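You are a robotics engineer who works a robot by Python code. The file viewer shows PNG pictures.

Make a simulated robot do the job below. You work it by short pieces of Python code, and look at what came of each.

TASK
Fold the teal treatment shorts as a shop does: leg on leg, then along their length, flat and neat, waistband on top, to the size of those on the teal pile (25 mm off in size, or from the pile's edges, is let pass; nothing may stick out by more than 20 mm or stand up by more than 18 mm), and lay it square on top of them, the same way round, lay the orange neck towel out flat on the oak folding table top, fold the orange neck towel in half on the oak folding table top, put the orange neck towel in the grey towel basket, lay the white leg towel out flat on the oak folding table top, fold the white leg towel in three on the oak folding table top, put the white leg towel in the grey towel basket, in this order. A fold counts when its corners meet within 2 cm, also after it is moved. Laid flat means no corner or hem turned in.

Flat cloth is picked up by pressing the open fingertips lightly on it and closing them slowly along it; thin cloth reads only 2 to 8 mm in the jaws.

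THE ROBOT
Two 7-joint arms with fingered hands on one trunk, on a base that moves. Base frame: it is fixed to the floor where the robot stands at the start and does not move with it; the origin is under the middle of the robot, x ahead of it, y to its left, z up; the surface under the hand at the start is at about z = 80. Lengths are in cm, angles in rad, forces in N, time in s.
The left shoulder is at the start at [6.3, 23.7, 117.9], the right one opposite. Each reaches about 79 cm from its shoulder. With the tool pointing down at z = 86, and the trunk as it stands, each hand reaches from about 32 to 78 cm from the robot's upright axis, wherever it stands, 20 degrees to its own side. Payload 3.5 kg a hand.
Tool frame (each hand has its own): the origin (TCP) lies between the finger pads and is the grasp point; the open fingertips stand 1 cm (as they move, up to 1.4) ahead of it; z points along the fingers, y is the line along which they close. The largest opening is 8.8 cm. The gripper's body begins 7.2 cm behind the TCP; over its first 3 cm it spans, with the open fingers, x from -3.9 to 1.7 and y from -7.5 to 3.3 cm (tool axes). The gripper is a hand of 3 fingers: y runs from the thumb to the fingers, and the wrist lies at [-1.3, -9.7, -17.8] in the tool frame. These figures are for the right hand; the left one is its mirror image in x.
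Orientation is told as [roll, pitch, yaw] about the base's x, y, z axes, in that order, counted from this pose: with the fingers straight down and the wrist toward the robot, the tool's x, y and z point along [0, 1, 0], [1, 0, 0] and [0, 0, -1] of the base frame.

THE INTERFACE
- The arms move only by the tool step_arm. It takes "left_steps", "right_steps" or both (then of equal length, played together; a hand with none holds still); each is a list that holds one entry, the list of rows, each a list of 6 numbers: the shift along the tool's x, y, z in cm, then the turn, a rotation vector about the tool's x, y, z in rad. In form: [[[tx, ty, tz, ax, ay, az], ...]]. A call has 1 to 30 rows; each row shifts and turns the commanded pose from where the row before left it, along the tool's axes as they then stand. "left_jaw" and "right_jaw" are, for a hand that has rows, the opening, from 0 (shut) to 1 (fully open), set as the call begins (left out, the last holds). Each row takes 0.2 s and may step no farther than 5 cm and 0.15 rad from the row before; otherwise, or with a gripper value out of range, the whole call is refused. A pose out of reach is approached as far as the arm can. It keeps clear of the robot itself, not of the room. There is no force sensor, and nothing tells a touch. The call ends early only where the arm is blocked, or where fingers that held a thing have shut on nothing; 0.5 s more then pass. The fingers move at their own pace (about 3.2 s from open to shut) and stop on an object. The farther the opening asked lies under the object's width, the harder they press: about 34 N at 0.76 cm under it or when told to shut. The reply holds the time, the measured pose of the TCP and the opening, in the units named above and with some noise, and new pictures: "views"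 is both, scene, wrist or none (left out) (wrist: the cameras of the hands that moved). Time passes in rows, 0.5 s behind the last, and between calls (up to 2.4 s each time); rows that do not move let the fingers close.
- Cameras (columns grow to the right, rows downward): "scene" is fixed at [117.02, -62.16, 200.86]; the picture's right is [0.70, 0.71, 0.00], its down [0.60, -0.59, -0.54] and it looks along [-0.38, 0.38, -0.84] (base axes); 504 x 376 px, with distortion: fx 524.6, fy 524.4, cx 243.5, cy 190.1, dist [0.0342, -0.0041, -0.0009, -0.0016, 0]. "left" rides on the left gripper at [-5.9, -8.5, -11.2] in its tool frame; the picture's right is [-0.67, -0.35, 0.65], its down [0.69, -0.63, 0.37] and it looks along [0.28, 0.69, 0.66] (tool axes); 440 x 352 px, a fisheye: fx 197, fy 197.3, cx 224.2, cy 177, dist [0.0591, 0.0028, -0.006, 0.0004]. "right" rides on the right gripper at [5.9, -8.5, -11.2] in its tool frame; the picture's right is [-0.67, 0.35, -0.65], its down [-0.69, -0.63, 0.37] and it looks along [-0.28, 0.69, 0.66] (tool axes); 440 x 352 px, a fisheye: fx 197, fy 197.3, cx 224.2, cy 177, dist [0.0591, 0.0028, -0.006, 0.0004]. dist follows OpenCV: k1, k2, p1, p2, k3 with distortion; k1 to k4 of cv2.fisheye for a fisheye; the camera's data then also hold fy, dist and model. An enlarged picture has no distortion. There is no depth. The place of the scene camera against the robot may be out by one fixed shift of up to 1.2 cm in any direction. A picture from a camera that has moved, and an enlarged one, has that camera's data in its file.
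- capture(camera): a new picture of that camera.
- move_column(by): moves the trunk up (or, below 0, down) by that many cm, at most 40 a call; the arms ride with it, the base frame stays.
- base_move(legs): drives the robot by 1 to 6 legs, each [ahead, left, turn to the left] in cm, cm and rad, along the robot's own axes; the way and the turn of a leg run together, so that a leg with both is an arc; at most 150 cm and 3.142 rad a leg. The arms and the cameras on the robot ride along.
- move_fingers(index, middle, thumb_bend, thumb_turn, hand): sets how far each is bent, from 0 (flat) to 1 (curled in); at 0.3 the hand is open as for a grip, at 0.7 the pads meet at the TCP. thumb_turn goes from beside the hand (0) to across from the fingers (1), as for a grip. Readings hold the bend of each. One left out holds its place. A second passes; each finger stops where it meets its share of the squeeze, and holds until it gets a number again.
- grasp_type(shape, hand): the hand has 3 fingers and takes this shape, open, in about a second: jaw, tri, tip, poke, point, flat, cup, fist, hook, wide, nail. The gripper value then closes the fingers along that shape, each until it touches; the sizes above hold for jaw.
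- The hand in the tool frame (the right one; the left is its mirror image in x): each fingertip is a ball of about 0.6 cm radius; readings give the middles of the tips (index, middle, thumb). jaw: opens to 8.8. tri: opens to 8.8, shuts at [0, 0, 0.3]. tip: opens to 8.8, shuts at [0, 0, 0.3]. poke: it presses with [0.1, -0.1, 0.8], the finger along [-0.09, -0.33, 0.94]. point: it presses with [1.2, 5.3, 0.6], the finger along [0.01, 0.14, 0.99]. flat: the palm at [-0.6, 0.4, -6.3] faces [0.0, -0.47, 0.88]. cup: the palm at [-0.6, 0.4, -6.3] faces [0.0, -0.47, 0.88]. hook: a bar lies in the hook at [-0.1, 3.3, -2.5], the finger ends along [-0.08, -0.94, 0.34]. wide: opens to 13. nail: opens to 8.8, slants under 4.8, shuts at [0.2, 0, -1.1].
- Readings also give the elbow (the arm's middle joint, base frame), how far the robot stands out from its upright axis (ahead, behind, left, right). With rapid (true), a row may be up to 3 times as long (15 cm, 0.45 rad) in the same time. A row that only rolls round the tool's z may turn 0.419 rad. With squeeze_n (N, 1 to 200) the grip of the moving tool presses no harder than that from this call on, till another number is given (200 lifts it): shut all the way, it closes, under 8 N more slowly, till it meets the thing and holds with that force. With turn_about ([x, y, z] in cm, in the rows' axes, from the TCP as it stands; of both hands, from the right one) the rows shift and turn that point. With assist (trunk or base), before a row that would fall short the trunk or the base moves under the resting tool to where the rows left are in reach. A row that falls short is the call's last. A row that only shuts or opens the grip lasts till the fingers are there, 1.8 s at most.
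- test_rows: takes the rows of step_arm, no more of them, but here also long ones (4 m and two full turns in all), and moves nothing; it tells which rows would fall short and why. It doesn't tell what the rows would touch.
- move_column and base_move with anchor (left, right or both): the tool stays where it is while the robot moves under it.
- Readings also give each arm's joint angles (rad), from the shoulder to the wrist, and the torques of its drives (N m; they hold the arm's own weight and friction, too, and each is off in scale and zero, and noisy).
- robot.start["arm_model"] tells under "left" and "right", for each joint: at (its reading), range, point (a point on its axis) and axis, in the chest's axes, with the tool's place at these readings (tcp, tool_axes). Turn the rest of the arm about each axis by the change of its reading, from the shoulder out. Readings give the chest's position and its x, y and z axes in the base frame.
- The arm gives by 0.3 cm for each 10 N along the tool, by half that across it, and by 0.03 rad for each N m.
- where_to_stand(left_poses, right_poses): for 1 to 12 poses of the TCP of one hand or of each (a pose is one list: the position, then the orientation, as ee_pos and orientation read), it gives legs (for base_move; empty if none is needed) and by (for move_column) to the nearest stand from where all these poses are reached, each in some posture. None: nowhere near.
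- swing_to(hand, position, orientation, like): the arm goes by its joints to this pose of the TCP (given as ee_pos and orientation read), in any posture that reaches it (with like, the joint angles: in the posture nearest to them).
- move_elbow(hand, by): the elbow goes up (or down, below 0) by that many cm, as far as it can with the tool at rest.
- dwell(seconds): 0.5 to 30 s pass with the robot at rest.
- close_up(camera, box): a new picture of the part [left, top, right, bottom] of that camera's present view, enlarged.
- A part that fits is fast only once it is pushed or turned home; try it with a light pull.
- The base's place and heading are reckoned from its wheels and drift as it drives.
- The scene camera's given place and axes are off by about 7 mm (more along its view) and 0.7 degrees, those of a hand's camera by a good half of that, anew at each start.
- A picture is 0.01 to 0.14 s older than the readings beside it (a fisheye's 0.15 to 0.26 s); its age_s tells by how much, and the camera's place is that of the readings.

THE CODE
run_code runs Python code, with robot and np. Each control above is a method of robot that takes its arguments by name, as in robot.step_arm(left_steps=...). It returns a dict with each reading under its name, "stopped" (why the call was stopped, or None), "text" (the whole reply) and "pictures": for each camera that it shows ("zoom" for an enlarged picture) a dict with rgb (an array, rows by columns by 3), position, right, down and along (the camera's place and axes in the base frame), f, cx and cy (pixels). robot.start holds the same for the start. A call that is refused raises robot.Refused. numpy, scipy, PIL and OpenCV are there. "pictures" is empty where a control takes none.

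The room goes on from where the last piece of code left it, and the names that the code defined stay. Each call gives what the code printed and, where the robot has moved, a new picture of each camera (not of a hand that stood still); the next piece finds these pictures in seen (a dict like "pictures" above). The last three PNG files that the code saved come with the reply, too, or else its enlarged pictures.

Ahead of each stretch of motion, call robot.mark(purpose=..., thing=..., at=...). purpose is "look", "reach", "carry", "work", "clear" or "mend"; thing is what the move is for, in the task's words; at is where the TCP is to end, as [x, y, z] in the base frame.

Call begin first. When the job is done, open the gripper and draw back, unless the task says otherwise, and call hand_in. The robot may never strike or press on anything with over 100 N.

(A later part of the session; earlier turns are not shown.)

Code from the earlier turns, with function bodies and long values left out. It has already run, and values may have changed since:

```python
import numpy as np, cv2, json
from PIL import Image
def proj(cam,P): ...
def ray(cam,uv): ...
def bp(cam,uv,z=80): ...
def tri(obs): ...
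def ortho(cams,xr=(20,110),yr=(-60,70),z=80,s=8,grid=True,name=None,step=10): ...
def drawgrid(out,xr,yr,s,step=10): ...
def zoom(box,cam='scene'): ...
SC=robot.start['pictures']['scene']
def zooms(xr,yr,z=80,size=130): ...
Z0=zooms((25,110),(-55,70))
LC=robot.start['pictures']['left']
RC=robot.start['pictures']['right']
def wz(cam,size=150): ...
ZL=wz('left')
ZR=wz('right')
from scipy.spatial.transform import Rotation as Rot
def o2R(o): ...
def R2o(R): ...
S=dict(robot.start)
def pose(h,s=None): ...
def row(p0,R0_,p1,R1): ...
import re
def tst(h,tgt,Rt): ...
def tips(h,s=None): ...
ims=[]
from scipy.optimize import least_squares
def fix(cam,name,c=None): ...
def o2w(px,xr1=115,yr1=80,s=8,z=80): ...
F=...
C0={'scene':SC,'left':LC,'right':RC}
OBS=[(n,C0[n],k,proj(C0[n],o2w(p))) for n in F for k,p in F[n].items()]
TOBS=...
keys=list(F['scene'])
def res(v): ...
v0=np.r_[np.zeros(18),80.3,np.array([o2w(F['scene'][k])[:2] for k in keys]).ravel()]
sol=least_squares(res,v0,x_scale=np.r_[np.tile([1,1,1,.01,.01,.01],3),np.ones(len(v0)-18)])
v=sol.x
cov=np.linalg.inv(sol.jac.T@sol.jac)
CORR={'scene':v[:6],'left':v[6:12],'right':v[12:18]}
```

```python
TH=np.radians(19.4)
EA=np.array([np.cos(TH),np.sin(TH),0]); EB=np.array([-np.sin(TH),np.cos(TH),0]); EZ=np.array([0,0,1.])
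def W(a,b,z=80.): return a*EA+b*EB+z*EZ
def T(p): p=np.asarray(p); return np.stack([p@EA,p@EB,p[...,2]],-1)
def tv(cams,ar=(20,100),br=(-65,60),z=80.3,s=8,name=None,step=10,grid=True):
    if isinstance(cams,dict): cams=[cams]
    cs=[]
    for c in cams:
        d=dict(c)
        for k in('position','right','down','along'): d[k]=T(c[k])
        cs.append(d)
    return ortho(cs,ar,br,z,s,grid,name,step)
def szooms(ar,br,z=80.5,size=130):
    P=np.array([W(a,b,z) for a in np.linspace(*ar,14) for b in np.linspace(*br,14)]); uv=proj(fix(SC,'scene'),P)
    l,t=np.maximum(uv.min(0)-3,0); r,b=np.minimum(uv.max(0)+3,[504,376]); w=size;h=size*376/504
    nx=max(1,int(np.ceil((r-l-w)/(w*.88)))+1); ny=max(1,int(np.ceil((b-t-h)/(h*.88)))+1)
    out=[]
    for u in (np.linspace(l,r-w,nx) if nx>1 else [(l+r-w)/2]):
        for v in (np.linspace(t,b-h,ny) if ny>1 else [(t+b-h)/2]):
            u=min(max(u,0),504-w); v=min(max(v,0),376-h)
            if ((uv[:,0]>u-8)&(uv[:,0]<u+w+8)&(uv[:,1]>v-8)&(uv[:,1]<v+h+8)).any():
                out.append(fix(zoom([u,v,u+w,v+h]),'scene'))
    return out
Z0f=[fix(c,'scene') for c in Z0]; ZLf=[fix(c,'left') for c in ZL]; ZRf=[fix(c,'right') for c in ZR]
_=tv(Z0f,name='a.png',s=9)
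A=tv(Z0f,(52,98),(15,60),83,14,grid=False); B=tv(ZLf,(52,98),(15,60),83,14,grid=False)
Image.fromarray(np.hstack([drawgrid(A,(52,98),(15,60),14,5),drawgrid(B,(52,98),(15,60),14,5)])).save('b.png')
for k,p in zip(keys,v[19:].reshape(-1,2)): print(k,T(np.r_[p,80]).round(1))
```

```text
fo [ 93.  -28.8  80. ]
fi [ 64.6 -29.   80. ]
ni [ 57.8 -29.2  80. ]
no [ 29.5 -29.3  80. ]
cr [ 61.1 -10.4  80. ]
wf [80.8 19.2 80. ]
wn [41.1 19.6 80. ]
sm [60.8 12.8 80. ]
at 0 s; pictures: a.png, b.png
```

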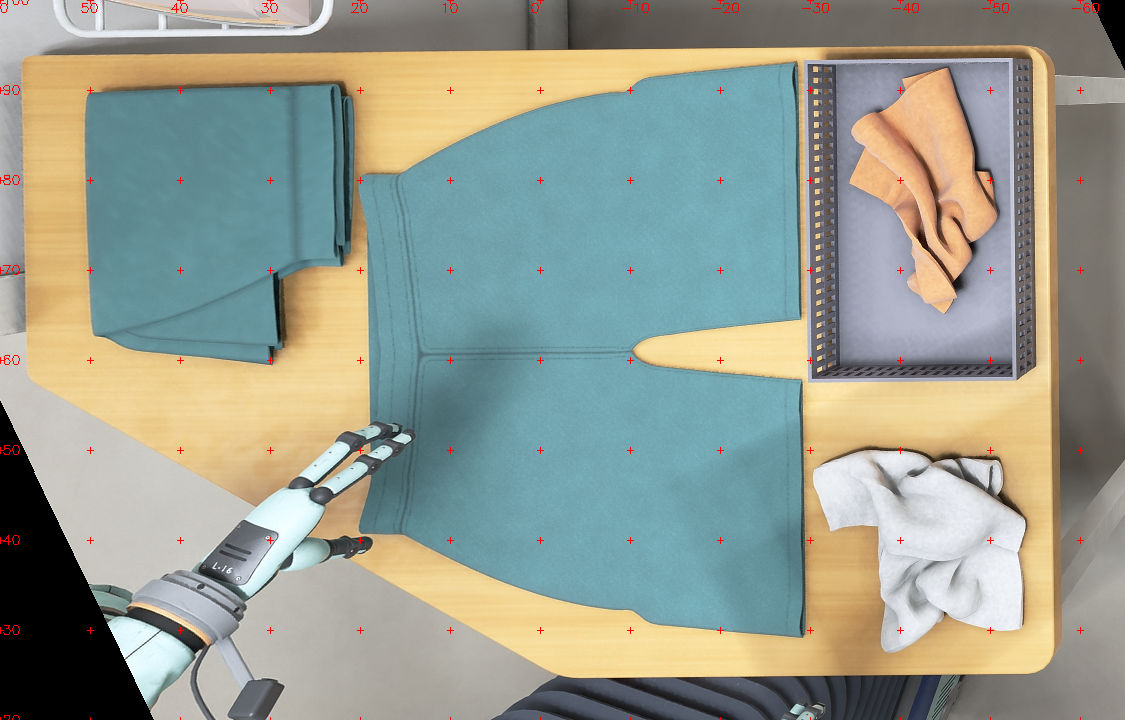

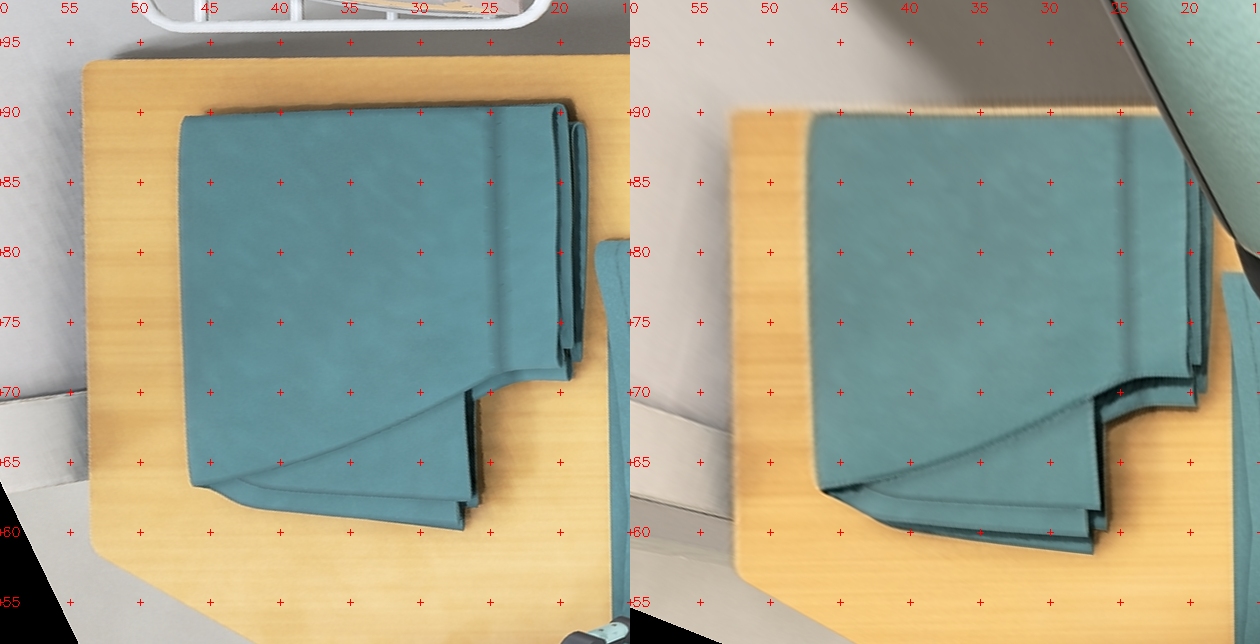

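```python
AM=robot.start['arm_model']
def rotm(ax,t):
    x,y,z=ax; K=np.array([[0,-z,y],[z,0,-x],[-y,x,0]]); return np.eye(3)+np.sin(t)*K+(1-np.cos(t))*K@K
AMn={h:dict(at=np.array(AM[h]['at']),pt=np.array(AM[h]['point']),ax=np.array([np.array(a)/np.linalg.norm(a) for a in AM[h]['axis']]),
            tcp=np.array(AM[h]['tcp']),R=Rot.from_matrix(np.array(AM[h]['tool_axes']).T).as_matrix(),rng=np.array(AM[h]['range'])) for h in AM}
def fk(h,q):
    m=AMn[h]; R=np.eye(3); t=np.zeros(3); P=[];A=[]
    for i in range(7):
        P.append(R@m['pt'][i]+t); A.append(R@m['ax'][i])
        Ri=rotm(m['ax'][i],q[i]-m['at'][i]); t=R@(m['pt'][i]-Ri@m['pt'][i])+t; R=R@Ri
    return R@m['tcp']+t,R@m['R'],np.array(P),np.array(A)
def chest_now(s=None):
    s=s or S; return np.array(s['chest position']),np.array(s['chest axes']).T
def ik(h,p,Rt,ch,q0,it=80,null=0.05):
    cp,cR=ch; p=cR.T@(np.array(p)-cp); Rt=cR.T@Rt; q=np.array(q0,float); rg=AMn[h]['rng']; mid=rg.mean(1); hw=(rg[:,1]-rg[:,0])/2
    for k in range(it):
        pp,RR,P,A=fk(h,q); e=np.r_[p-pp,20*Rot.from_matrix(Rt@RR.T).as_rotvec()]
        J=np.vstack([np.cross(A,pp-P).T,20*A.T]); Ji=J.T@np.linalg.inv(J@J.T+1.0*np.eye(6))
        g=-((q-mid)/hw)**5*null*(k<it-15)
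        dq=Ji@e+(np.eye(7)-Ji@J)@g; dq*=min(1,.3/np.abs(dq).max()); q=np.clip(q+dq,rg[:,0]+.03,rg[:,1]-.03)
    pp,RR,P,A=fk(h,q)
    return q,np.linalg.norm(p-pp),np.linalg.norm(Rot.from_matrix(Rt@RR.T).as_rotvec()),P@cR.T+cp
def chest_at(a0,b0,phi,dz):
    k=-dz/20; pitch=0.1155+0.37*max(k,0)
    Rz=Rot.from_euler('z',TH+phi).as_matrix(); Rc=Rot.from_euler('y',pitch).as_matrix()
    sh=np.array([6.7+9*max(k,0),0,117.9+dz]); cp=sh-Rc@np.array([5.5,0,1.25])
    return W(a0,b0,0)+Rz@cp,Rz@Rc
def OT(yaw=0,pitch=0,roll=0):  # table-frame yaw; pitch<0 leans the fingers away from the wrist
    return o2R([roll,pitch,TH+yaw])
q0={h:np.array(S[h+'_joint angles']) for h in('left','right')}
print(ik('right',*pose('right'),chest_now(),q0['right'])[:3])
for a0,b0,phi,dz in[(1.5,-6,10,-20),(1.5,-6,15,-20),(1.5,-6,15,-24),(1,-6,15,-24),(2,-4,15,-22),(2,-8,12,-24)]:
    ch=chest_at(a0,b0,np.radians(phi),dz)
    r=ik('right',W(91,-26.5,81),OT(0,0),ch,q0['right']); l=ik('left',W(79,17,81),OT(0,0),ch,q0['left'])
    print(a0,b0,phi,dz,'R',r[0].round(2),round(r[1],1),'L',l[0].round(2),round(l[1],1))
for a0,b0,phi,dz in[(1.5,-6,15,0),(1.5,-6,15,10),(-10,-6,0,0),(-20,-6,0,0)]:
  for pit in (0,-.5):
    ch=chest_at(a0,b0,np.radians(phi),dz)
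    r=ik('right',W(30,-26.5,82),OT(0,pit),ch,q0['right']); l=ik('left',W(42,17,82),OT(0,pit),ch,q0['left'])
    print(a0,b0,phi,dz,pit,'R',r[0].round(2),round(r[1],1),T(r[3][3]).round(),'L',l[0].round(2),round(l[1],1))
```

```text
(array([ 0.58030823,  1.35201383, -0.17758882,  2.35438271,  1.67754582,
       -1.84249887,  1.54264978]), np.float64(8.140289677804162e-15), np.float64(1.8154971890687694e-16))
1.5 -6 10 -20 R [ 1.93  0.64 -0.34  0.07  0.93 -1.09  0.29] 0.6 L [ 1.72  0.42 -0.43  0.85  1.   -1.53  0.76] 0.0
1.5 -6 15 -20 R [ 1.66  0.8  -0.16  0.52  0.92 -1.36  0.48] 0.0 L [ 1.88  0.26 -0.49  0.54  0.98 -1.35  0.63] 0.0
1.5 -6 15 -24 R [ 1.67  0.89 -0.13  0.77  1.02 -1.58  0.63] 0.0 L [ 1.91  0.34 -0.46  0.79  1.03 -1.58  0.78] 0.0
1 -6 15 -24 R [ 1.7   0.88 -0.14  0.71  1.01 -1.55  0.59] 0.0 L [ 1.93  0.32 -0.46  0.73  1.02 -1.54  0.75] 0.0
2 -4 15 -22 R [ 1.61  0.88 -0.1   0.71  0.99 -1.51  0.55] 0.0 L [ 1.87  0.29 -0.5   0.73  1.   -1.5   0.78] 0.0
2 -8 12 -24 R [ 1.74  0.8  -0.22  0.73  1.   -1.56  0.67] 0.0 L [ 1.79  0.46 -0.39  0.98  1.07 -1.69  0.83] 0.0
1.5 -6 15 0 0 R [-0.6   0.72 -0.31  2.48  0.31 -1.55  1.38] 7.6 [  1. -50.  99.] L [ 0.49  0.59 -0.68  2.03  0.79 -1.63  1.2 ] 0.0
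1.5 -6 15 0 -0.5 R [-0.76  0.73 -0.55  2.47 -0.85 -1.06  1.8 ] 0.0 [ -3. -50. 102.] L [ 0.27  0.67 -0.8   2.09 -0.07 -1.04  1.33] 0.0
1.5 -6 15 10 0 R [-0.52  0.7  -0.47  2.31  0.02 -1.22  1.42] 0.0 [  2. -49. 107.] L [ 0.43  0.55 -0.8   1.76  0.52 -1.26  1.1 ] 0.0
1.5 -6 15 10 -0.5 R [-0.72  0.48 -0.48  2.08 -1.21 -0.75  1.95] 0.0 [ -6. -44. 108.] L [ 0.21  0.55 -0.83  1.75 -0.46 -0.73  1.46] 0.0
-10 -6 0 0 0 R [ 0.19  0.67 -0.47  2.25  0.73 -1.74  1.32] 0.0 [  0. -47.  93.] L [ 0.5   0.69 -0.48  1.83  0.83 -1.52  1.15] 0.0
-10 -6 0 0 -0.5 R [-0.12  0.59 -0.51  2.25 -0.2  -1.05  1.25] 0.0 [-10. -46.  91.] L [ 0.28  0.73 -0.58  1.93 -0.   -1.01  1.38] 0.0
-20 -6 0 0 0 R [ 0.45  0.61 -0.46  1.9   0.79 -1.62  1.19] 0.0 [ -2. -45.  94.] L [ 0.76  0.58 -0.5   1.35  0.84 -1.33  0.93] 0.0
-20 -6 0 0 -0.5 R [ 0.16  0.53 -0.46  1.99 -0.03 -1.02  1.16] 0.0 [-11. -44.  91.] L [ 0.53  0.62 -0.57  1.55  0.07 -0.84  1.24] 0.0
at 0 s; pictures: none, as the robot has not moved
```

```python
def upd(r):
    global S
    for k,v_ in r.items():
        if k not in('pictures',): S[k]=v_
    return r
def show(r=None):
    s=S
    for h in('left','right'):
        p,R=pose(h); o=R2o(R); print(h,'T',T(p).round(2),'rpy',np.round([o[0],o[1],o[2]-TH],3),'w',s[h+'_grip_width'],'q',np.round(s[h+'_joint angles'],2).tolist(),'elb',T(np.array(s[h+'_elbow'])).round())
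    x,y,hd=s['robot x, y, heading']; print('t',s['t'],'base',T(np.array([x,y,0]))[:2].round(1),round(np.degrees(hd-TH),1),'chest',s['chest position'],'pitch',round(np.arcsin(-s['chest axes'][0][2]),3),'travel',s['trunk travel left (down, up)'],'stopped',s.get('stopped'))
def leg_to(a0,b0,phi):
    x,y,hd=S['robot x, y, heading']; d=W(a0,b0,0)[:2]-[x,y]; th=TH+np.radians(phi)-hd
    c,s_=np.cos(hd+th/2),np.sin(hd+th/2); d=np.array([c*d[0]+s_*d[1],-s_*d[0]+c*d[1]])/np.sinc(th/2/np.pi)
    return [float(d[0]),float(d[1]),float(th)]
print([bp(fix(RC,'right'),np.array(p)/2.5,22).round(1) for p in[(100,700),(0,570),(75,770)]])
robot.mark(purpose='reach',thing='teal treatment shorts',at=W(91,-26.5,81).tolist())
L=leg_to(1.5,-5,15); print(L)
r=upd(robot.base_move(legs=[L])); print(r['text']); show()
```

```text
[array([ 18.9, -17. ,  22. ]), array([22.5,  8.4, 22. ]), array([  7.1, -20. ,  22. ])]
[2.0830421775657944, -5.269457741873948, 0.6043932626860493]
t: 2.1
left_ee_pos: [42.35, 36.01, 107.08]
left_orientation: [0.002, 0.003, 0.611]
left_grip_width: 8.78
left_shape: jaw
left_bend: [0.3, 0.3, 0.3, 0.97]
left_fingertips: [[-0.49, 4.86, 0.13], [0.9, 4.99, 0.33], [-0.02, -4.98, 0.14]]
left_joint angles: [1.176, 0.552, -0.487, 1.803, 1.557, -2.426, 1.796]
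left_joint torques: [13.52, 3.05, 4.55, 1.85, -0.39, -0.1, 0.1]
left_elbow: [12.6, 41.4, 108.0]
right_ee_pos: [54.43, -4.04, 103.97]
right_orientation: [0.002, 0.002, 0.607]
right_grip_width: 8.78
right_shape: jaw
right_bend: [0.3, 0.3, 0.3, 0.97]
right_fingertips: [[0.5, 4.92, 0.14], [-0.92, 5.03, 0.27], [0.02, -4.98, 0.1]]
right_joint angles: [0.543, 1.134, -0.031, 2.363, 1.763, -2.149, 1.597]
right_joint torques: [8.03, 8.12, 4.73, -0.03, -0.24, 0.06, -0.01]
right_elbow: [46.2, -35.3, 107.1]
trunk travel left (down, up): [-24.9, 20.5]
robot x, y, heading: [3.58, -4.1, 0.612]
stands out: [61.0, 26.0, 39.0, 58.0]
chest position: [4.1, -3.97, 117.29]
chest axes: [[0.8145, 0.5686, -0.1152], [-0.5723, 0.8201, 0.0012], [0.0951, 0.065, 0.9933]]
left T [ 51.91  19.9  107.08] rpy [0.002 0.003 0.272] w 8.78 q [1.18, 0.55, -0.49, 1.8, 1.56, -2.43, 1.8] elb [ 26.  35. 108.]
right T [ 50.   -21.89 103.97] rpy [0.002 0.002 0.268] w 8.78 q [0.54, 1.13, -0.03, 2.36, 1.76, -2.15, 1.6] elb [ 32. -49. 107.]
t 2.1 base [ 2.  -5.1] 15.7 chest [4.1, -3.97, 117.29] pitch 0.115 travel [-24.9, 20.5] stopped None
at 2 s; pictures: scene, right, left
```

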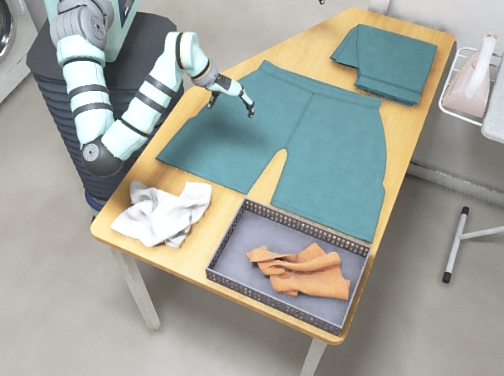

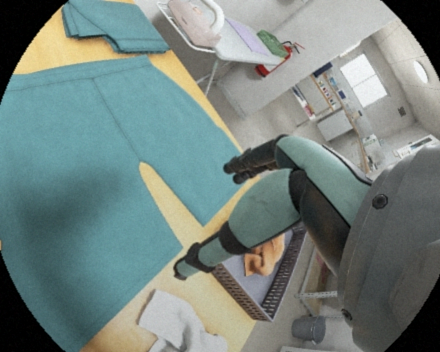

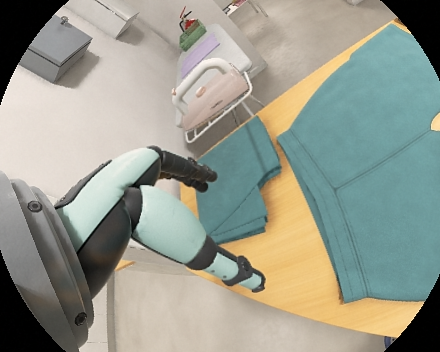

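```python
from scipy.spatial.transform import Slerp
from scipy.interpolate import PchipInterpolator
CMD={}
def sync(hs=('left','right')):
    for h in hs: CMD[h]=pose(h)
def plan(paths,v=4.0,w=0.12,ease=True,n=None):
    # paths: {hand:[(p,R),...]}, the same number of waypoints for each hand
    hs=list(paths); K=len(paths[hs[0]]); full={h:[CMD[h]]+[(np.array(p,float),R) for p,R in paths[h]] for h in hs}
    seg=[max(max(np.linalg.norm(full[h][k+1][0]-full[h][k][0])/v,Rot.from_matrix(full[h][k][1].T@full[h][k+1][1]).magnitude()/w) for h in hs)+1e-4 for k in range(K)]
    t=np.r_[0,np.cumsum(seg)]; N=n or max(1,int(np.ceil(t[-1]*(1.2 if ease else 1))))
    while True:
        u=np.arange(N+1)/N
        if ease and N>3: u=0.6*u+0.4*(u*u*(3-2*u))
        tt=np.clip(u*t[-1],0,t[-1]); out={};ok=True
        for h in hs:
            P=PchipInterpolator(t,np.array([p for p,R in full[h]]))(tt); Rs=Slerp(t,Rot.from_matrix(np.array([R for p,R in full[h]])))(tt).as_matrix()
            rows=[row(P[i],Rs[i],P[i+1],Rs[i+1]) for i in range(N)]; A=np.array(rows)
            if np.linalg.norm(A[:,:3],axis=1).max()>4.95 or np.linalg.norm(A[:,3:],axis=1).max()>.148: ok=False
            out[h]=(A.tolist(),P,Rs)
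        if ok: return out
        N+=1
def go(paths,v=4.0,w=0.12,jaw=None,test=True,n=None,ease=True,dry=False,**kw):
    pl=plan(paths,v,w,ease,n); N=len(next(iter(pl.values()))[0]); jaw=jaw or {}
    if (test or dry):
        t=robot.test_rows(**{h+'_steps':[pl[h][0][:30]] for h in pl})['text']
        if dry or 'fall short' in t: print('TEST',N,t); 
        if dry: return
        if 'fall short' in t: raise Exception('short')
    for i in range(0,N,30):
        a={h+'_steps':[pl[h][0][i:i+30]] for h in pl}
        if i==0: a.update({h+'_jaw':float(j) for h,j in jaw.items()})
        r=upd(robot.step_arm(**a,**kw))
        j=min(i+30,N)
        for h in pl: CMD[h]=(pl[h][1][j],pl[h][2][j])
        if r['stopped']: print('STOPPED',r['stopped']); sync(list(pl)); raise Exception('stopped')
    return r
def grip(jaw,rows=1,**kw):
    a={}
    for h,j in jaw.items(): a[h+'_steps']=[[[0.]*6]*rows]; a[h+'_jaw']=float(j)
    r=upd(robot.step_arm(**a,**kw))
    if r['stopped']: print('STOPPED',r['stopped'])
    return r
def col(by,**kw):
    r=upd(robot.move_column(by=float(by),**kw))
    if r['stopped']: print('STOPPED',r['stopped'])
    sync(); return r
sync()
go({'right':[(W(74,-26,114),OT())],'left':[(W(65,17,114),OT())]},jaw={'left':.5,'right':.5}); show()
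col(-13); show()
z=zoom([20,0,260,180]); Image.fromarray(z['rgb']).resize((1008,752),Image.LANCZOS).save('a.png')
```

```text
left T [ 64.85  17.12 114.12] rpy [ 0.005 -0.002 -0.004] w 4.33 q [1.57, 0.34, -0.42, 0.99, 1.28, -1.9, 0.96] elb [ 31.  26. 118.]
right T [ 73.92 -25.85 114.19] rpy [ 0.002 -0.003  0.   ] w 4.33 q [1.25, 0.91, -0.21, 1.23, 1.4, -2.07, 1.1] elb [ 43. -37. 115.]
t 4.8 base [ 2.  -5.1] 15.7 chest [4.23, -3.85, 117.25] pitch 0.117 travel [-24.9, 20.5] stopped None
left T [ 64.68  17.03 101.36] rpy [ 0.002 -0.009 -0.002] w 4.33 q [1.66, 0.43, -0.37, 1.33, 1.46, -2.22, 1.26] elb [ 36.  30. 100.]
right T [ 73.65 -25.95 101.49] rpy [-0.002 -0.005  0.   ] w 4.33 q [1.37, 1.25, -0.39, 1.5, 1.72, -2.05, 1.31] elb [ 45. -42. 104.]
t 7.0 base [ 2.  -5.1] 15.7 chest [8.57, -0.82, 103.18] pitch 0.299 travel [-11.9, 33.5] stopped None
at 7 s; pictures: scene, right, left, a.png
```

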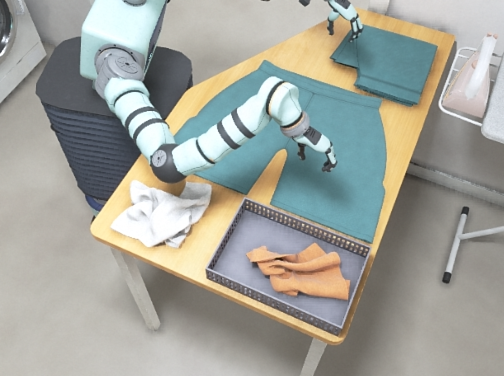

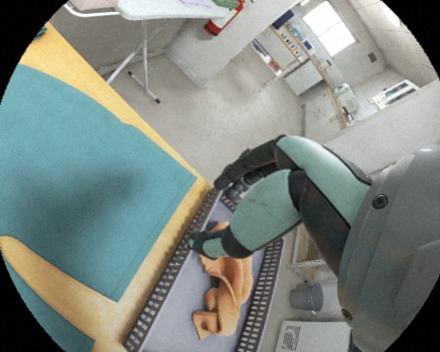

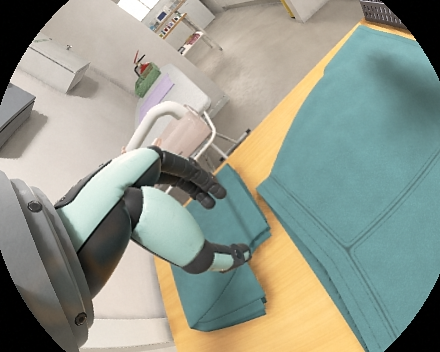

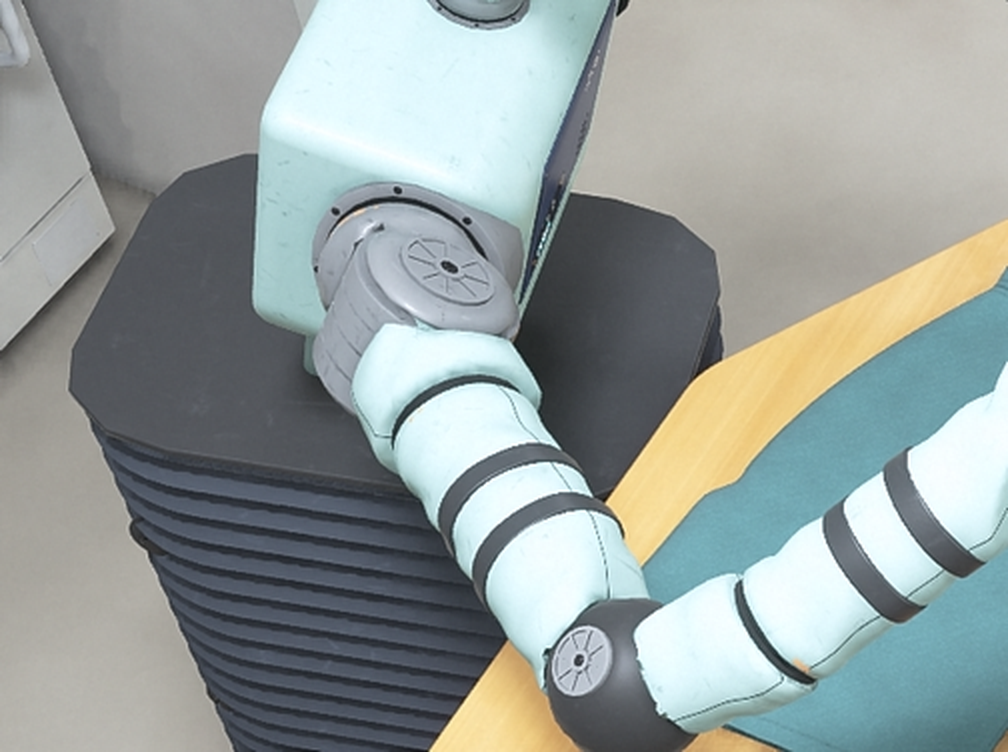

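```python
zf=fix(z,'scene')
x,y,hd=S['robot x, y, heading']
def torobot(p): d=p[:2]-[x,y]; return np.array([np.cos(hd)*d[0]+np.sin(hd)*d[1],-np.sin(hd)*d[0]+np.cos(hd)*d[1]])
for zz in (74,76,78,80):
    print(zz,[torobot(bp(zf,np.array(p)/2,zz)).round(1).tolist() for p in[(713,250),(675,215),(255,153),(185,172),(73,345),(70,392),(112,440),(540,497)]])
def wzooms(h,ar,br,z=80.4,size=130):
    cam=fix(robot.capture(camera=h)['pictures'][h],h)
    P=np.array([W(a,b,z) for a in np.linspace(*ar,16) for b in np.linspace(*br,16)]); uv=proj(cam,P)
    uv=uv[(uv[:,0]>0)&(uv[:,0]<440)&(uv[:,1]>0)&(uv[:,1]<352)]
    if not len(uv): return []
    l,t=np.maximum(uv.min(0)-3,0); r,b=np.minimum(uv.max(0)+3,[440,352]); w=size;hh=size*.8
    nx=max(1,int(np.ceil((r-l-w)/(w*.8)))+1); ny=max(1,int(np.ceil((b-t-hh)/(hh*.8)))+1); out=[]
    for u in (np.linspace(l,r-w,nx) if nx>1 else [(l+r-w)/2]):
        for v in (np.linspace(t,b-hh,ny) if ny>1 else [(t+b-hh)/2]):
            u=min(max(u,0),440-w); v=min(max(v,0),352-hh)
            if ((uv[:,0]>u-8)&(uv[:,0]<u+w+8)&(uv[:,1]>v-8)&(uv[:,1]<v+hh+8)).any():
                try: out.append(fix(zoom([u,v,u+w,v+hh],h),h))
                except robot.Refused as e: pass
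    return out
def tealmask(im):
    im=cv2.GaussianBlur(im,(5,5),0).astype(int); return ((im[...,1]-im[...,0]>12)&(im[...,2]-im[...,0]>12)).astype(np.uint8)
def overlay(im,ref,colr=(255,0,0)):
    im=im.copy(); cs,_=cv2.findContours(tealmask(ref),cv2.RETR_EXTERNAL,cv2.CHAIN_APPROX_NONE)
    cv2.drawContours(im,[c for c in cs if len(c)>200],-1,colr,1); return im
ar,br=(50,100),(-40,25)
ref=tv(Z0f,ar,br,80.4,10,grid=False)
WL=wzooms('left',ar,br); WR=wzooms('right',ar,br)
Image.fromarray(np.hstack([drawgrid(overlay(tv(c,ar,br,80.4,10,grid=False),ref),ar,br,10) for c in(WL,WR)])).save('b.png')
```

```text
74 [[18.8, 15.5], [14.8, 18.8], [-21.4, 19.9], [-26.4, 16.6], [-28.1, -3.5], [-26.5, -8.3], [-21.5, -12.3], [12.0, -12.1]]
76 [[19.4, 13.4], [15.5, 16.8], [-20.2, 17.8], [-25.1, 14.6], [-26.8, -5.3], [-25.1, -9.9], [-20.2, -13.9], [12.7, -13.6]]
78 [[20.1, 11.4], [16.2, 14.7], [-18.9, 15.7], [-23.7, 12.6], [-25.4, -7.0], [-23.8, -11.5], [-19.0, -15.5], [13.4, -15.2]]
80 [[20.7, 9.4], [16.9, 12.6], [-17.6, 13.6], [-22.4, 10.5], [-24.0, -8.7], [-22.4, -13.2], [-17.7, -17.1], [14.2, -16.8]]
at 7 s; pictures: b.png
```

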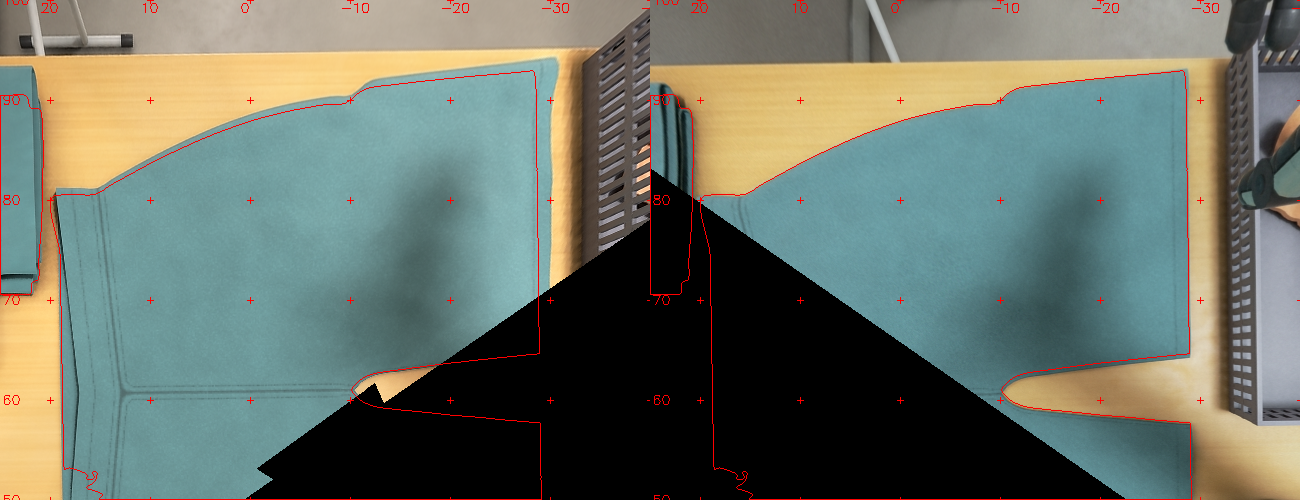

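```python
print(S['stands out'])
z=zoom([120,40,220,170]); Image.fromarray(z['rgb']).resize((1008,752),Image.LANCZOS).save('a.png')
zs=[fix(zoom([u,v,u+130,v+97]),'scene') for u in(0,100) for v in(20,100)]
_=tv(zs,(-35,35),(-40,30),78,10,name='b.png')
scf=fix(SC,'scene')
for p in [(22,60),(28,70),(168,52),(150,25)]: print([torobot(bp(scf,p,zz)).round(1).tolist() for zz in(88,90,92)])
```

```text
[72.0, 26.0, 32.0, 54.0]
[[-26.1, -7.8], [-24.6, -9.6], [-23.1, -11.5]]
[[-22.8, -11.4], [-21.3, -13.2], [-19.9, -14.9]]
[[15.8, 3.5], [16.5, 1.4], [17.3, -0.6]]
[[7.2, 14.2], [8.1, 12.0], [9.0, 9.7]]
at 7 s; pictures: a.png, b.png
```

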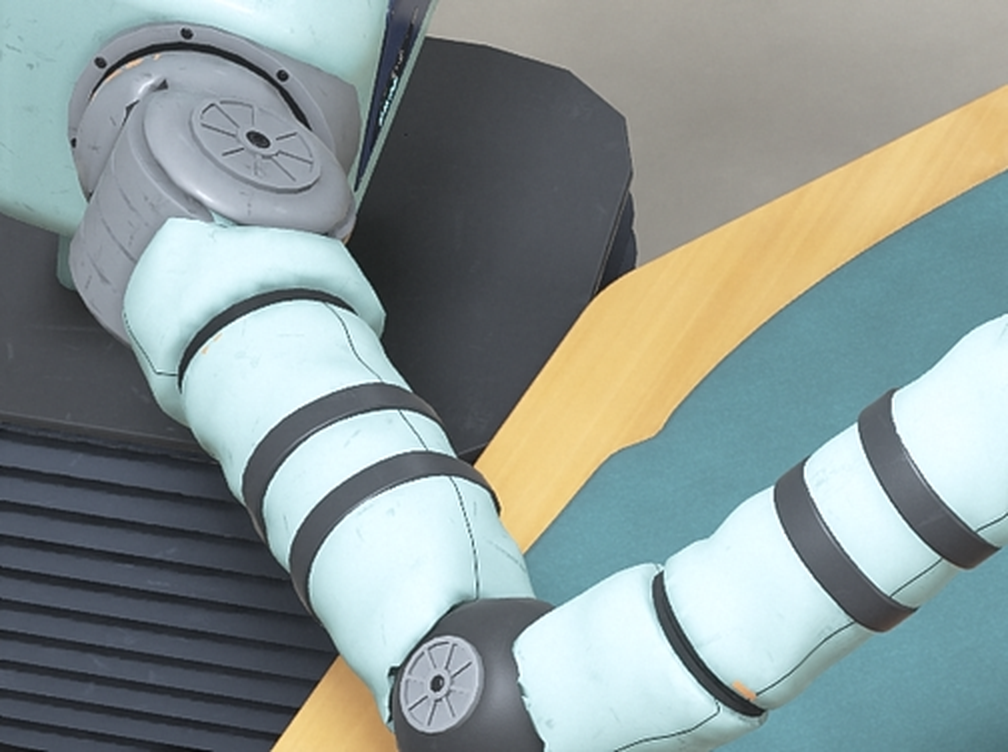

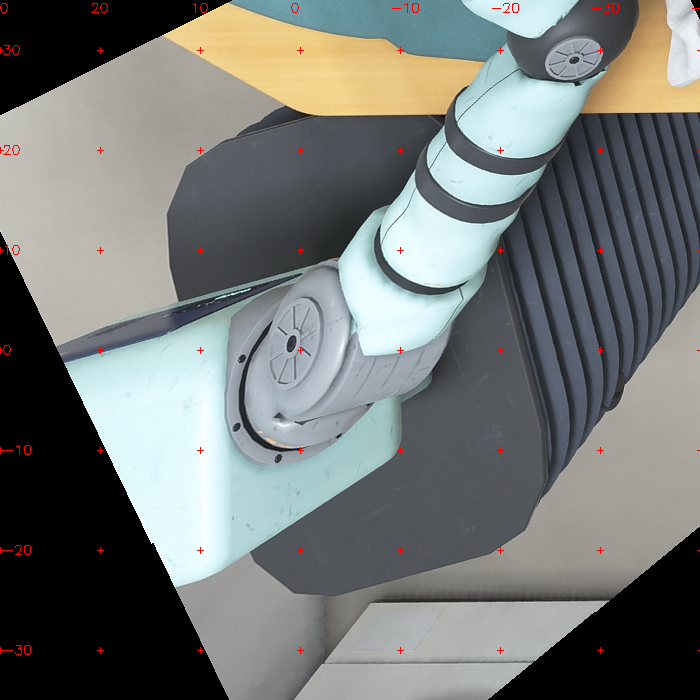

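```python
go({'right':[(W(84,-26,100),OT())],'left':[(W(73,17,100),OT())]},jaw={'left':.6,'right':.6}); show()
col(-8); show(); print(S['stands out'],S['left_fingertips'],S['right_fingertips'])
for a in (89,90,91,92,93):
    print(a,tst('right',W(a,-26,81),OT())[1][:130]); print(a-12,tst('left',W(a-12,17,81),OT())[1][:130])
z=zoom([20,0,260,180]); Image.fromarray(z['rgb']).resize((1008,752),Image.LANCZOS).save('a.png')
```

```text
left T [73.16 17.03 99.69] rpy [-0.004  0.007 -0.002] w 5.09 q [1.88, 0.3, -0.42, 0.66, 1.18, -1.73, 0.79] elb [ 37.  24. 106.]
right T [ 84.25 -25.98  99.67] rpy [0.002 0.005 0.001] w 5.09 q [1.64, 0.97, -0.45, 0.81, 1.36, -1.76, 0.81] elb [ 49. -33. 105.]
t 9.1 base [ 2.  -5.1] 15.7 chest [8.73, -0.72, 103.15] pitch 0.301 travel [-11.9, 33.5] stopped None
left T [72.89 17.06 92.  ] rpy [-0.002  0.005 -0.002] w 5.09 q [1.91, 0.23, -0.08, 1.02, 1.08, -2.18, 0.99] elb [42. 24. 92.]
right T [ 83.95 -26.01  92.02] rpy [ 0.004  0.002 -0.001] w 5.09 q [1.65, 1.04, -0.17, 1.11, 1.41, -2.1, 1.01] elb [ 52. -34.  92.]
t 10.7 base [ 2.  -5.1] 15.7 chest [12.25, 1.74, 93.34] pitch 0.456 travel [-3.9, 41.5] stopped None
[80.0, 26.0, 30.0, 49.0] [[-0.52, 3.21, 0.29], [0.88, 3.26, 0.36], [0.0, -3.29, 0.21]] [[0.44, 3.2, 0.33], [-0.88, 3.26, 0.26], [-0.01, -3.29, 0.23]]
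89 every row is in reach
right fingertips at the last pose, as now bent (base frame): [[95.7, 6.7, 80.3], [96.1, 5.4, 80.3], [89.7, 4
77 every row is in reach
left fingertips at the last pose, as now bent (base frame): [[70.4, 42.3, 80.4], [69.9, 43.6, 80.4], [64.1, 
90 every row is in reach
right fingertips at the last pose, as now bent (base frame): [[96.6, 7.0, 80.3], [97.1, 5.7, 80.3], [90.6, 4
78 every row is in reach
left fingertips at the last pose, as now bent (base frame): [[71.3, 42.6, 80.4], [70.9, 44.0, 80.4], [65.0, 
91 every row is in reach
right fingertips at the last pose, as now bent (base frame): [[97.5, 7.4, 80.3], [98.0, 6.1, 80.3], [91.6, 4
79 every row is in reach
left fingertips at the last pose, as now bent (base frame): [[72.3, 43.0, 80.4], [71.8, 44.3, 80.4], [66.0, 
92 every row is in reach
right fingertips at the last pose, as now bent (base frame): [[98.5, 7.7, 80.3], [99.0, 6.4, 80.3], [92.5, 5
80 every row is in reach
left fingertips at the last pose, as now bent (base frame): [[73.2, 43.3, 80.4], [72.8, 44.6, 80.4], [66.9, 
93 right hand would fall short: row 1 (row 1: the arm is stretched; short by 1.1 cm and 0.0 rad; no clear posture reaches the last po
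81 left hand would fall short: row 1 (row 1: the arm is stretched; short by 1.9 cm and 0.0 rad; no clear posture reaches the last pos
at 11 s; pictures: scene, right, left, a.png
```

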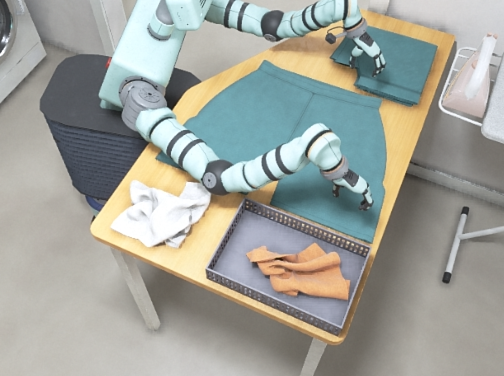

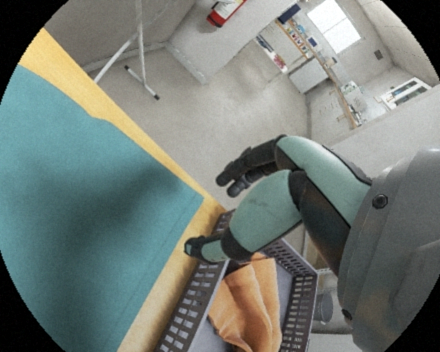

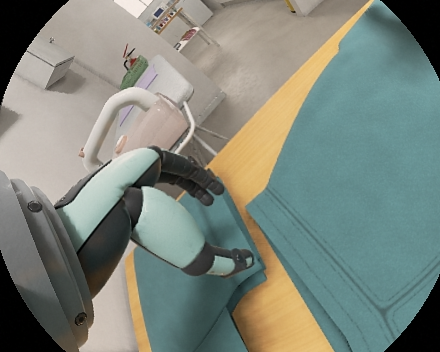

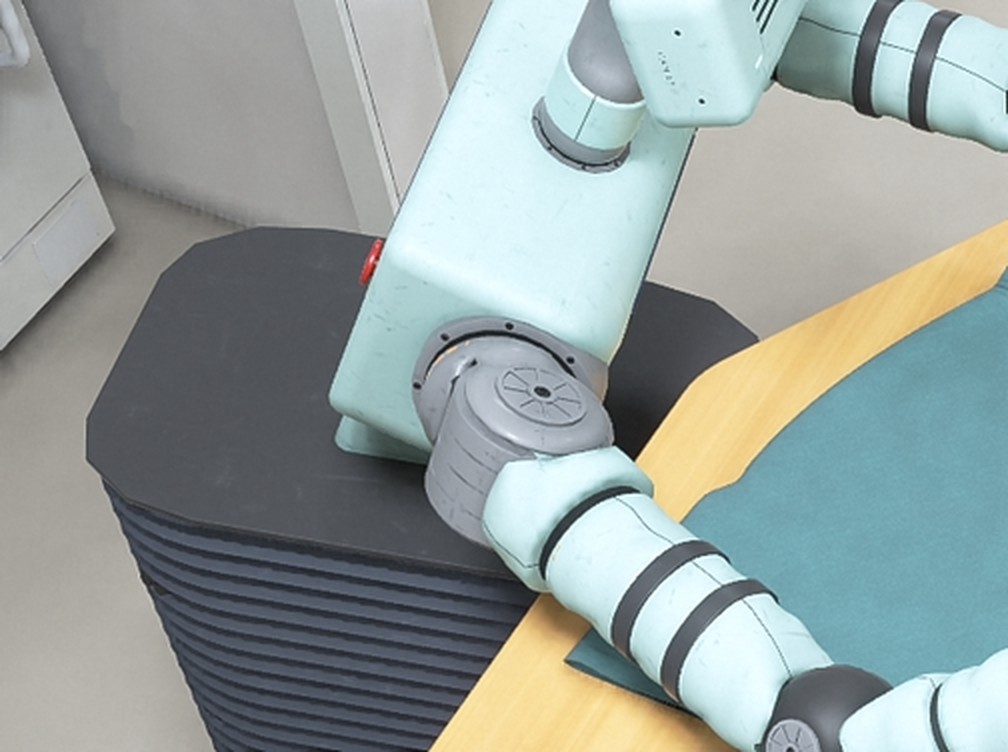

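```python
def pair(items,name):
    H=max(i.shape[0] for i in items); Image.fromarray(np.hstack([np.pad(i,((0,H-i.shape[0]),(0,6),(0,0))) for i in items])).save(name)
def wview(h,ar,br,z=80.4,s=20,refc=None,step=5):
    c=wzooms(h,ar,br,z); im=tv(c,ar,br,z,s,grid=False)
    if refc is not None: im=overlay(im,tv(refc,ar,br,z,s,grid=False))
    return drawgrid(im,ar,br,s,step)
pair([wview('left',(68,98),(0,28),80.4,20,Z0f),wview('right',(68,98),(-36,-8),80.4,20,Z0f)],'a.png')
```

```text
at 11 s; pictures: a.png
```

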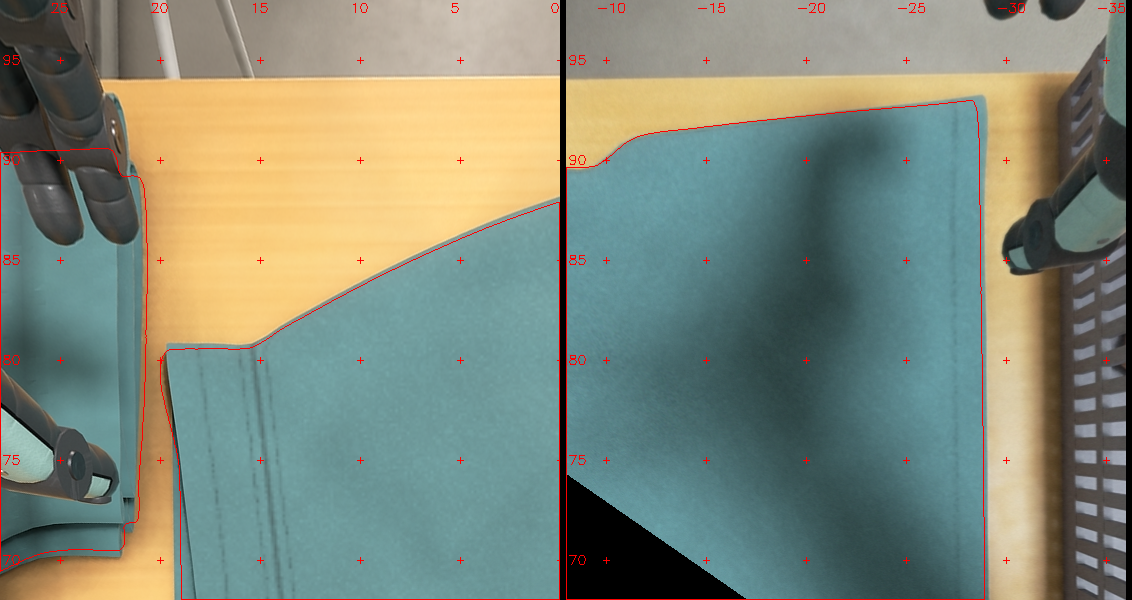

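```python
r=upd(robot.move_elbow(hand='right',by=12)); print(r['stopped']); sync(['right']); show()
go({'right':[(W(88.8,-26.3,88),OT()),(W(89.5,-26.3,84.5),OT())],'left':[(W(76.8,16.6,88),OT()),(W(77.3,16.6,84.5),OT())]},v=2.5); show()
def links(h):
    cp,cR=chest_now(); return T(fk(h,S[h+'_joint angles'])[2]@cR.T+cp).round(1)
print(links('right')[[1,3,5]],links('left')[[1,3,5]])
```

```text
None
left T [73.07 17.05 91.68] rpy [-0.003  0.01  -0.002] w 5.09 q [1.9, 0.23, -0.08, 1.02, 1.06, -2.17, 0.98] elb [42. 24. 92.]
right T [ 84.09 -25.96  91.65] rpy [0.004 0.007 0.001] w 5.09 q [2.24, 1.39, -1.55, 1.13, 1.94, -1.42, 0.94] elb [ 48. -38. 104.]
t 12.5 base [ 2.  -5.1] 15.7 chest [12.32, 1.76, 93.33] pitch 0.457 travel [-3.9, 41.5] stopped None
left T [77.54 16.59 84.15] rpy [ 0.002  0.009 -0.002] w 5.09 q [1.89, 0.21, -0.19, 0.76, 0.9, -1.76, 0.77] elb [42. 23. 91.]
right T [ 89.64 -26.33  84.53] rpy [-0.004  0.     0.003] w 5.09 q [2.05, 1.2, -1.5, 0.81, 1.9, -1.23, 0.72] elb [ 51. -34. 100.]
t 14.0 base [ 2.  -5.1] 15.7 chest [12.37, 1.8, 93.32] pitch 0.457 travel [-3.9, 41.5] stopped None
[[ 24.3 -23.   93.5]
 [ 51.8 -34.   99.7]
 [ 79.6 -27.6 102.8]] [[ 11.9  21.7  93.2]
 [ 42.   23.2  90.7]
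 [ 67.7  17.8 102.4]]
at 14 s; pictures: scene, right, left
```

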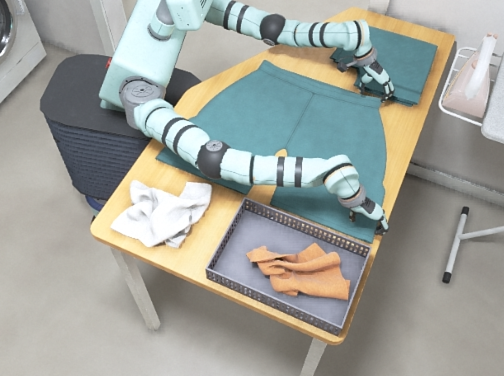

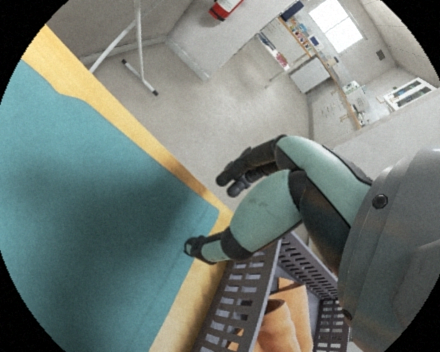

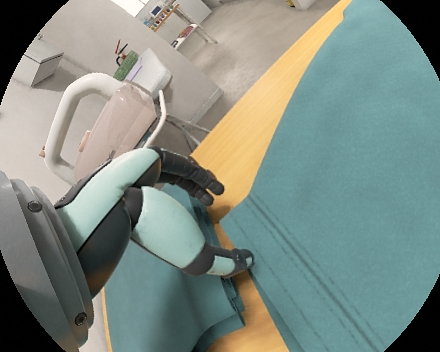

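```python
sync()
def wrench(h,dtau):
    cp,cR=chest_now(); p,R,P,A=fk(h,S[h+'_joint angles']); J=np.cross(A,p-P)/100
    return T(cR@np.linalg.lstsq(J[:6],np.array(dtau)[:6],rcond=None)[0])
def line(h): 
    p=T(pose(h)[0]); return '%s z %.2f dz %.2f a %.2f b %.2f tq %s tipz %s'%(h[0],p[2],p[2]-CMD[h][0][2],p[0],p[1],S[h+'_joint torques'],tips(h)[:,2].round(2))
for zz in (82.0,81.6,81.3,81.0):
    go({'right':[(W(89.5,-26.3,zz),OT())],'left':[(W(77.3,16.6,zz),OT())]},v=1.2,test=False)
    print(line('left')); print(line('right'))
```

```text
l z 82.12 dz 0.12 a 77.34 b 16.60 tq [16.3, 3.1, 1.78, 4.85, -0.16, 0.12, 0.09] tipz [81.84 81.76 81.9 ]
r z 82.00 dz 0.00 a 89.50 b -26.26 tq [14.53, 4.03, 4.89, -1.85, -0.05, 0.22, 0.02] tipz [81.69 81.76 81.75]
l z 81.66 dz 0.06 a 77.34 b 16.57 tq [16.14, 3.31, 1.92, 5.11, -0.13, 0.08, 0.12] tipz [81.38 81.3  81.44]
r z 81.58 dz -0.02 a 89.50 b -26.34 tq [14.95, 4.77, 4.83, -1.74, -0.06, 0.18, 0.02] tipz [81.27 81.34 81.33]
l z 81.33 dz 0.03 a 77.35 b 16.58 tq [16.18, 3.35, 1.83, 5.24, -0.11, 0.08, 0.17] tipz [81.05 80.97 81.11]
r z 81.29 dz -0.01 a 89.53 b -26.24 tq [14.6, 4.62, 4.93, -1.66, -0.08, 0.21, 0.02] tipz [80.98 81.05 81.04]
l z 81.13 dz 0.13 a 77.29 b 16.58 tq [15.77, 2.74, 1.31, 4.12, -0.09, 0.03, 0.09] tipz [80.85 80.77 80.92]
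r z 81.09 dz 0.09 a 89.44 b -26.27 tq [12.34, 3.41, 4.08, -1.71, 0.04, -0.06, -0.04] tipz [80.78 80.85 80.84]
at 18 s; pictures: scene, right, left
```

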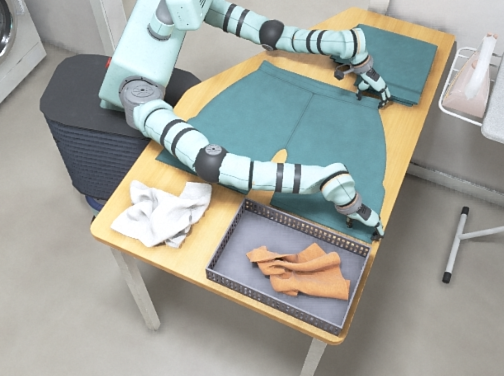

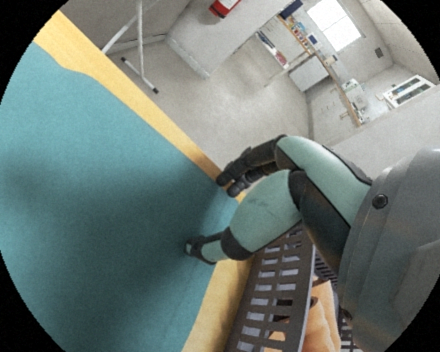

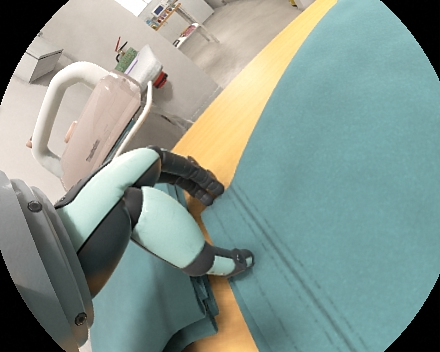

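```python
def cu(h,box=(150,140,310,290)):
    return zoom(box,h)['rgb']
def scu(p,size=84):
    c=proj(fix(SC,'scene'),p); w=size;hh=size*376/504
    u=min(max(c[0]-w/2,0),504-w); v=min(max(c[1]-hh/2,0),376-hh); return fix(zoom([u,v,u+w,v+hh]),'scene')
before=[cu('left'),cu('right')]
go({'right':[(W(89.5,-26.3,80.92),OT())],'left':[(W(77.3,16.6,80.88),OT())]},test=False,jaw={'left':0,'right':0},n=12,ease=False)
print(line('left')); print(line('right')); show(); print(S['left_fingertips'],S['right_fingertips'])
pair(before+[cu('left'),cu('right')],'a.png')
pair([scu(pose('left')[0])['rgb'],scu(pose('right')[0])['rgb']],'b.png')
```

```text
l z 81.24 dz 0.36 a 77.24 b 16.55 tq [13.18, 3.66, 1.31, 3.29, -0.31, -0.35, 0.03] tipz [80.97 80.97 80.99]
r z 81.19 dz 0.27 a 89.39 b -26.23 tq [11.13, 4.55, 2.95, -1.26, -0.13, -0.28, -0.03] tipz [81.01 80.85 80.89]
left T [77.24 16.55 81.24] rpy [-0.002 -0.004  0.005] w 0.0 q [1.8, 0.21, -0.21, 0.84, 0.87, -1.73, 0.78] elb [41. 24. 88.]
right T [ 89.39 -26.23  81.19] rpy [ 0.002 -0.007 -0.007] w 0.0 q [2.02, 1.22, -1.57, 0.88, 1.88, -1.12, 0.75] elb [ 51. -35.  99.]
t 23.1 base [ 2.  -5.1] 15.7 chest [12.21, 1.74, 93.33] pitch 0.456 travel [-3.9, 41.5] stopped None
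[[-0.62, 0.13, 0.27], [0.93, 0.08, 0.27], [0.0, -1.19, 0.25]] [[0.54, -0.18, 0.18], [-0.87, -0.09, 0.34], [0.08, -1.38, 0.29]]
at 23 s; pictures: scene, right, left, a.png, b.png
```

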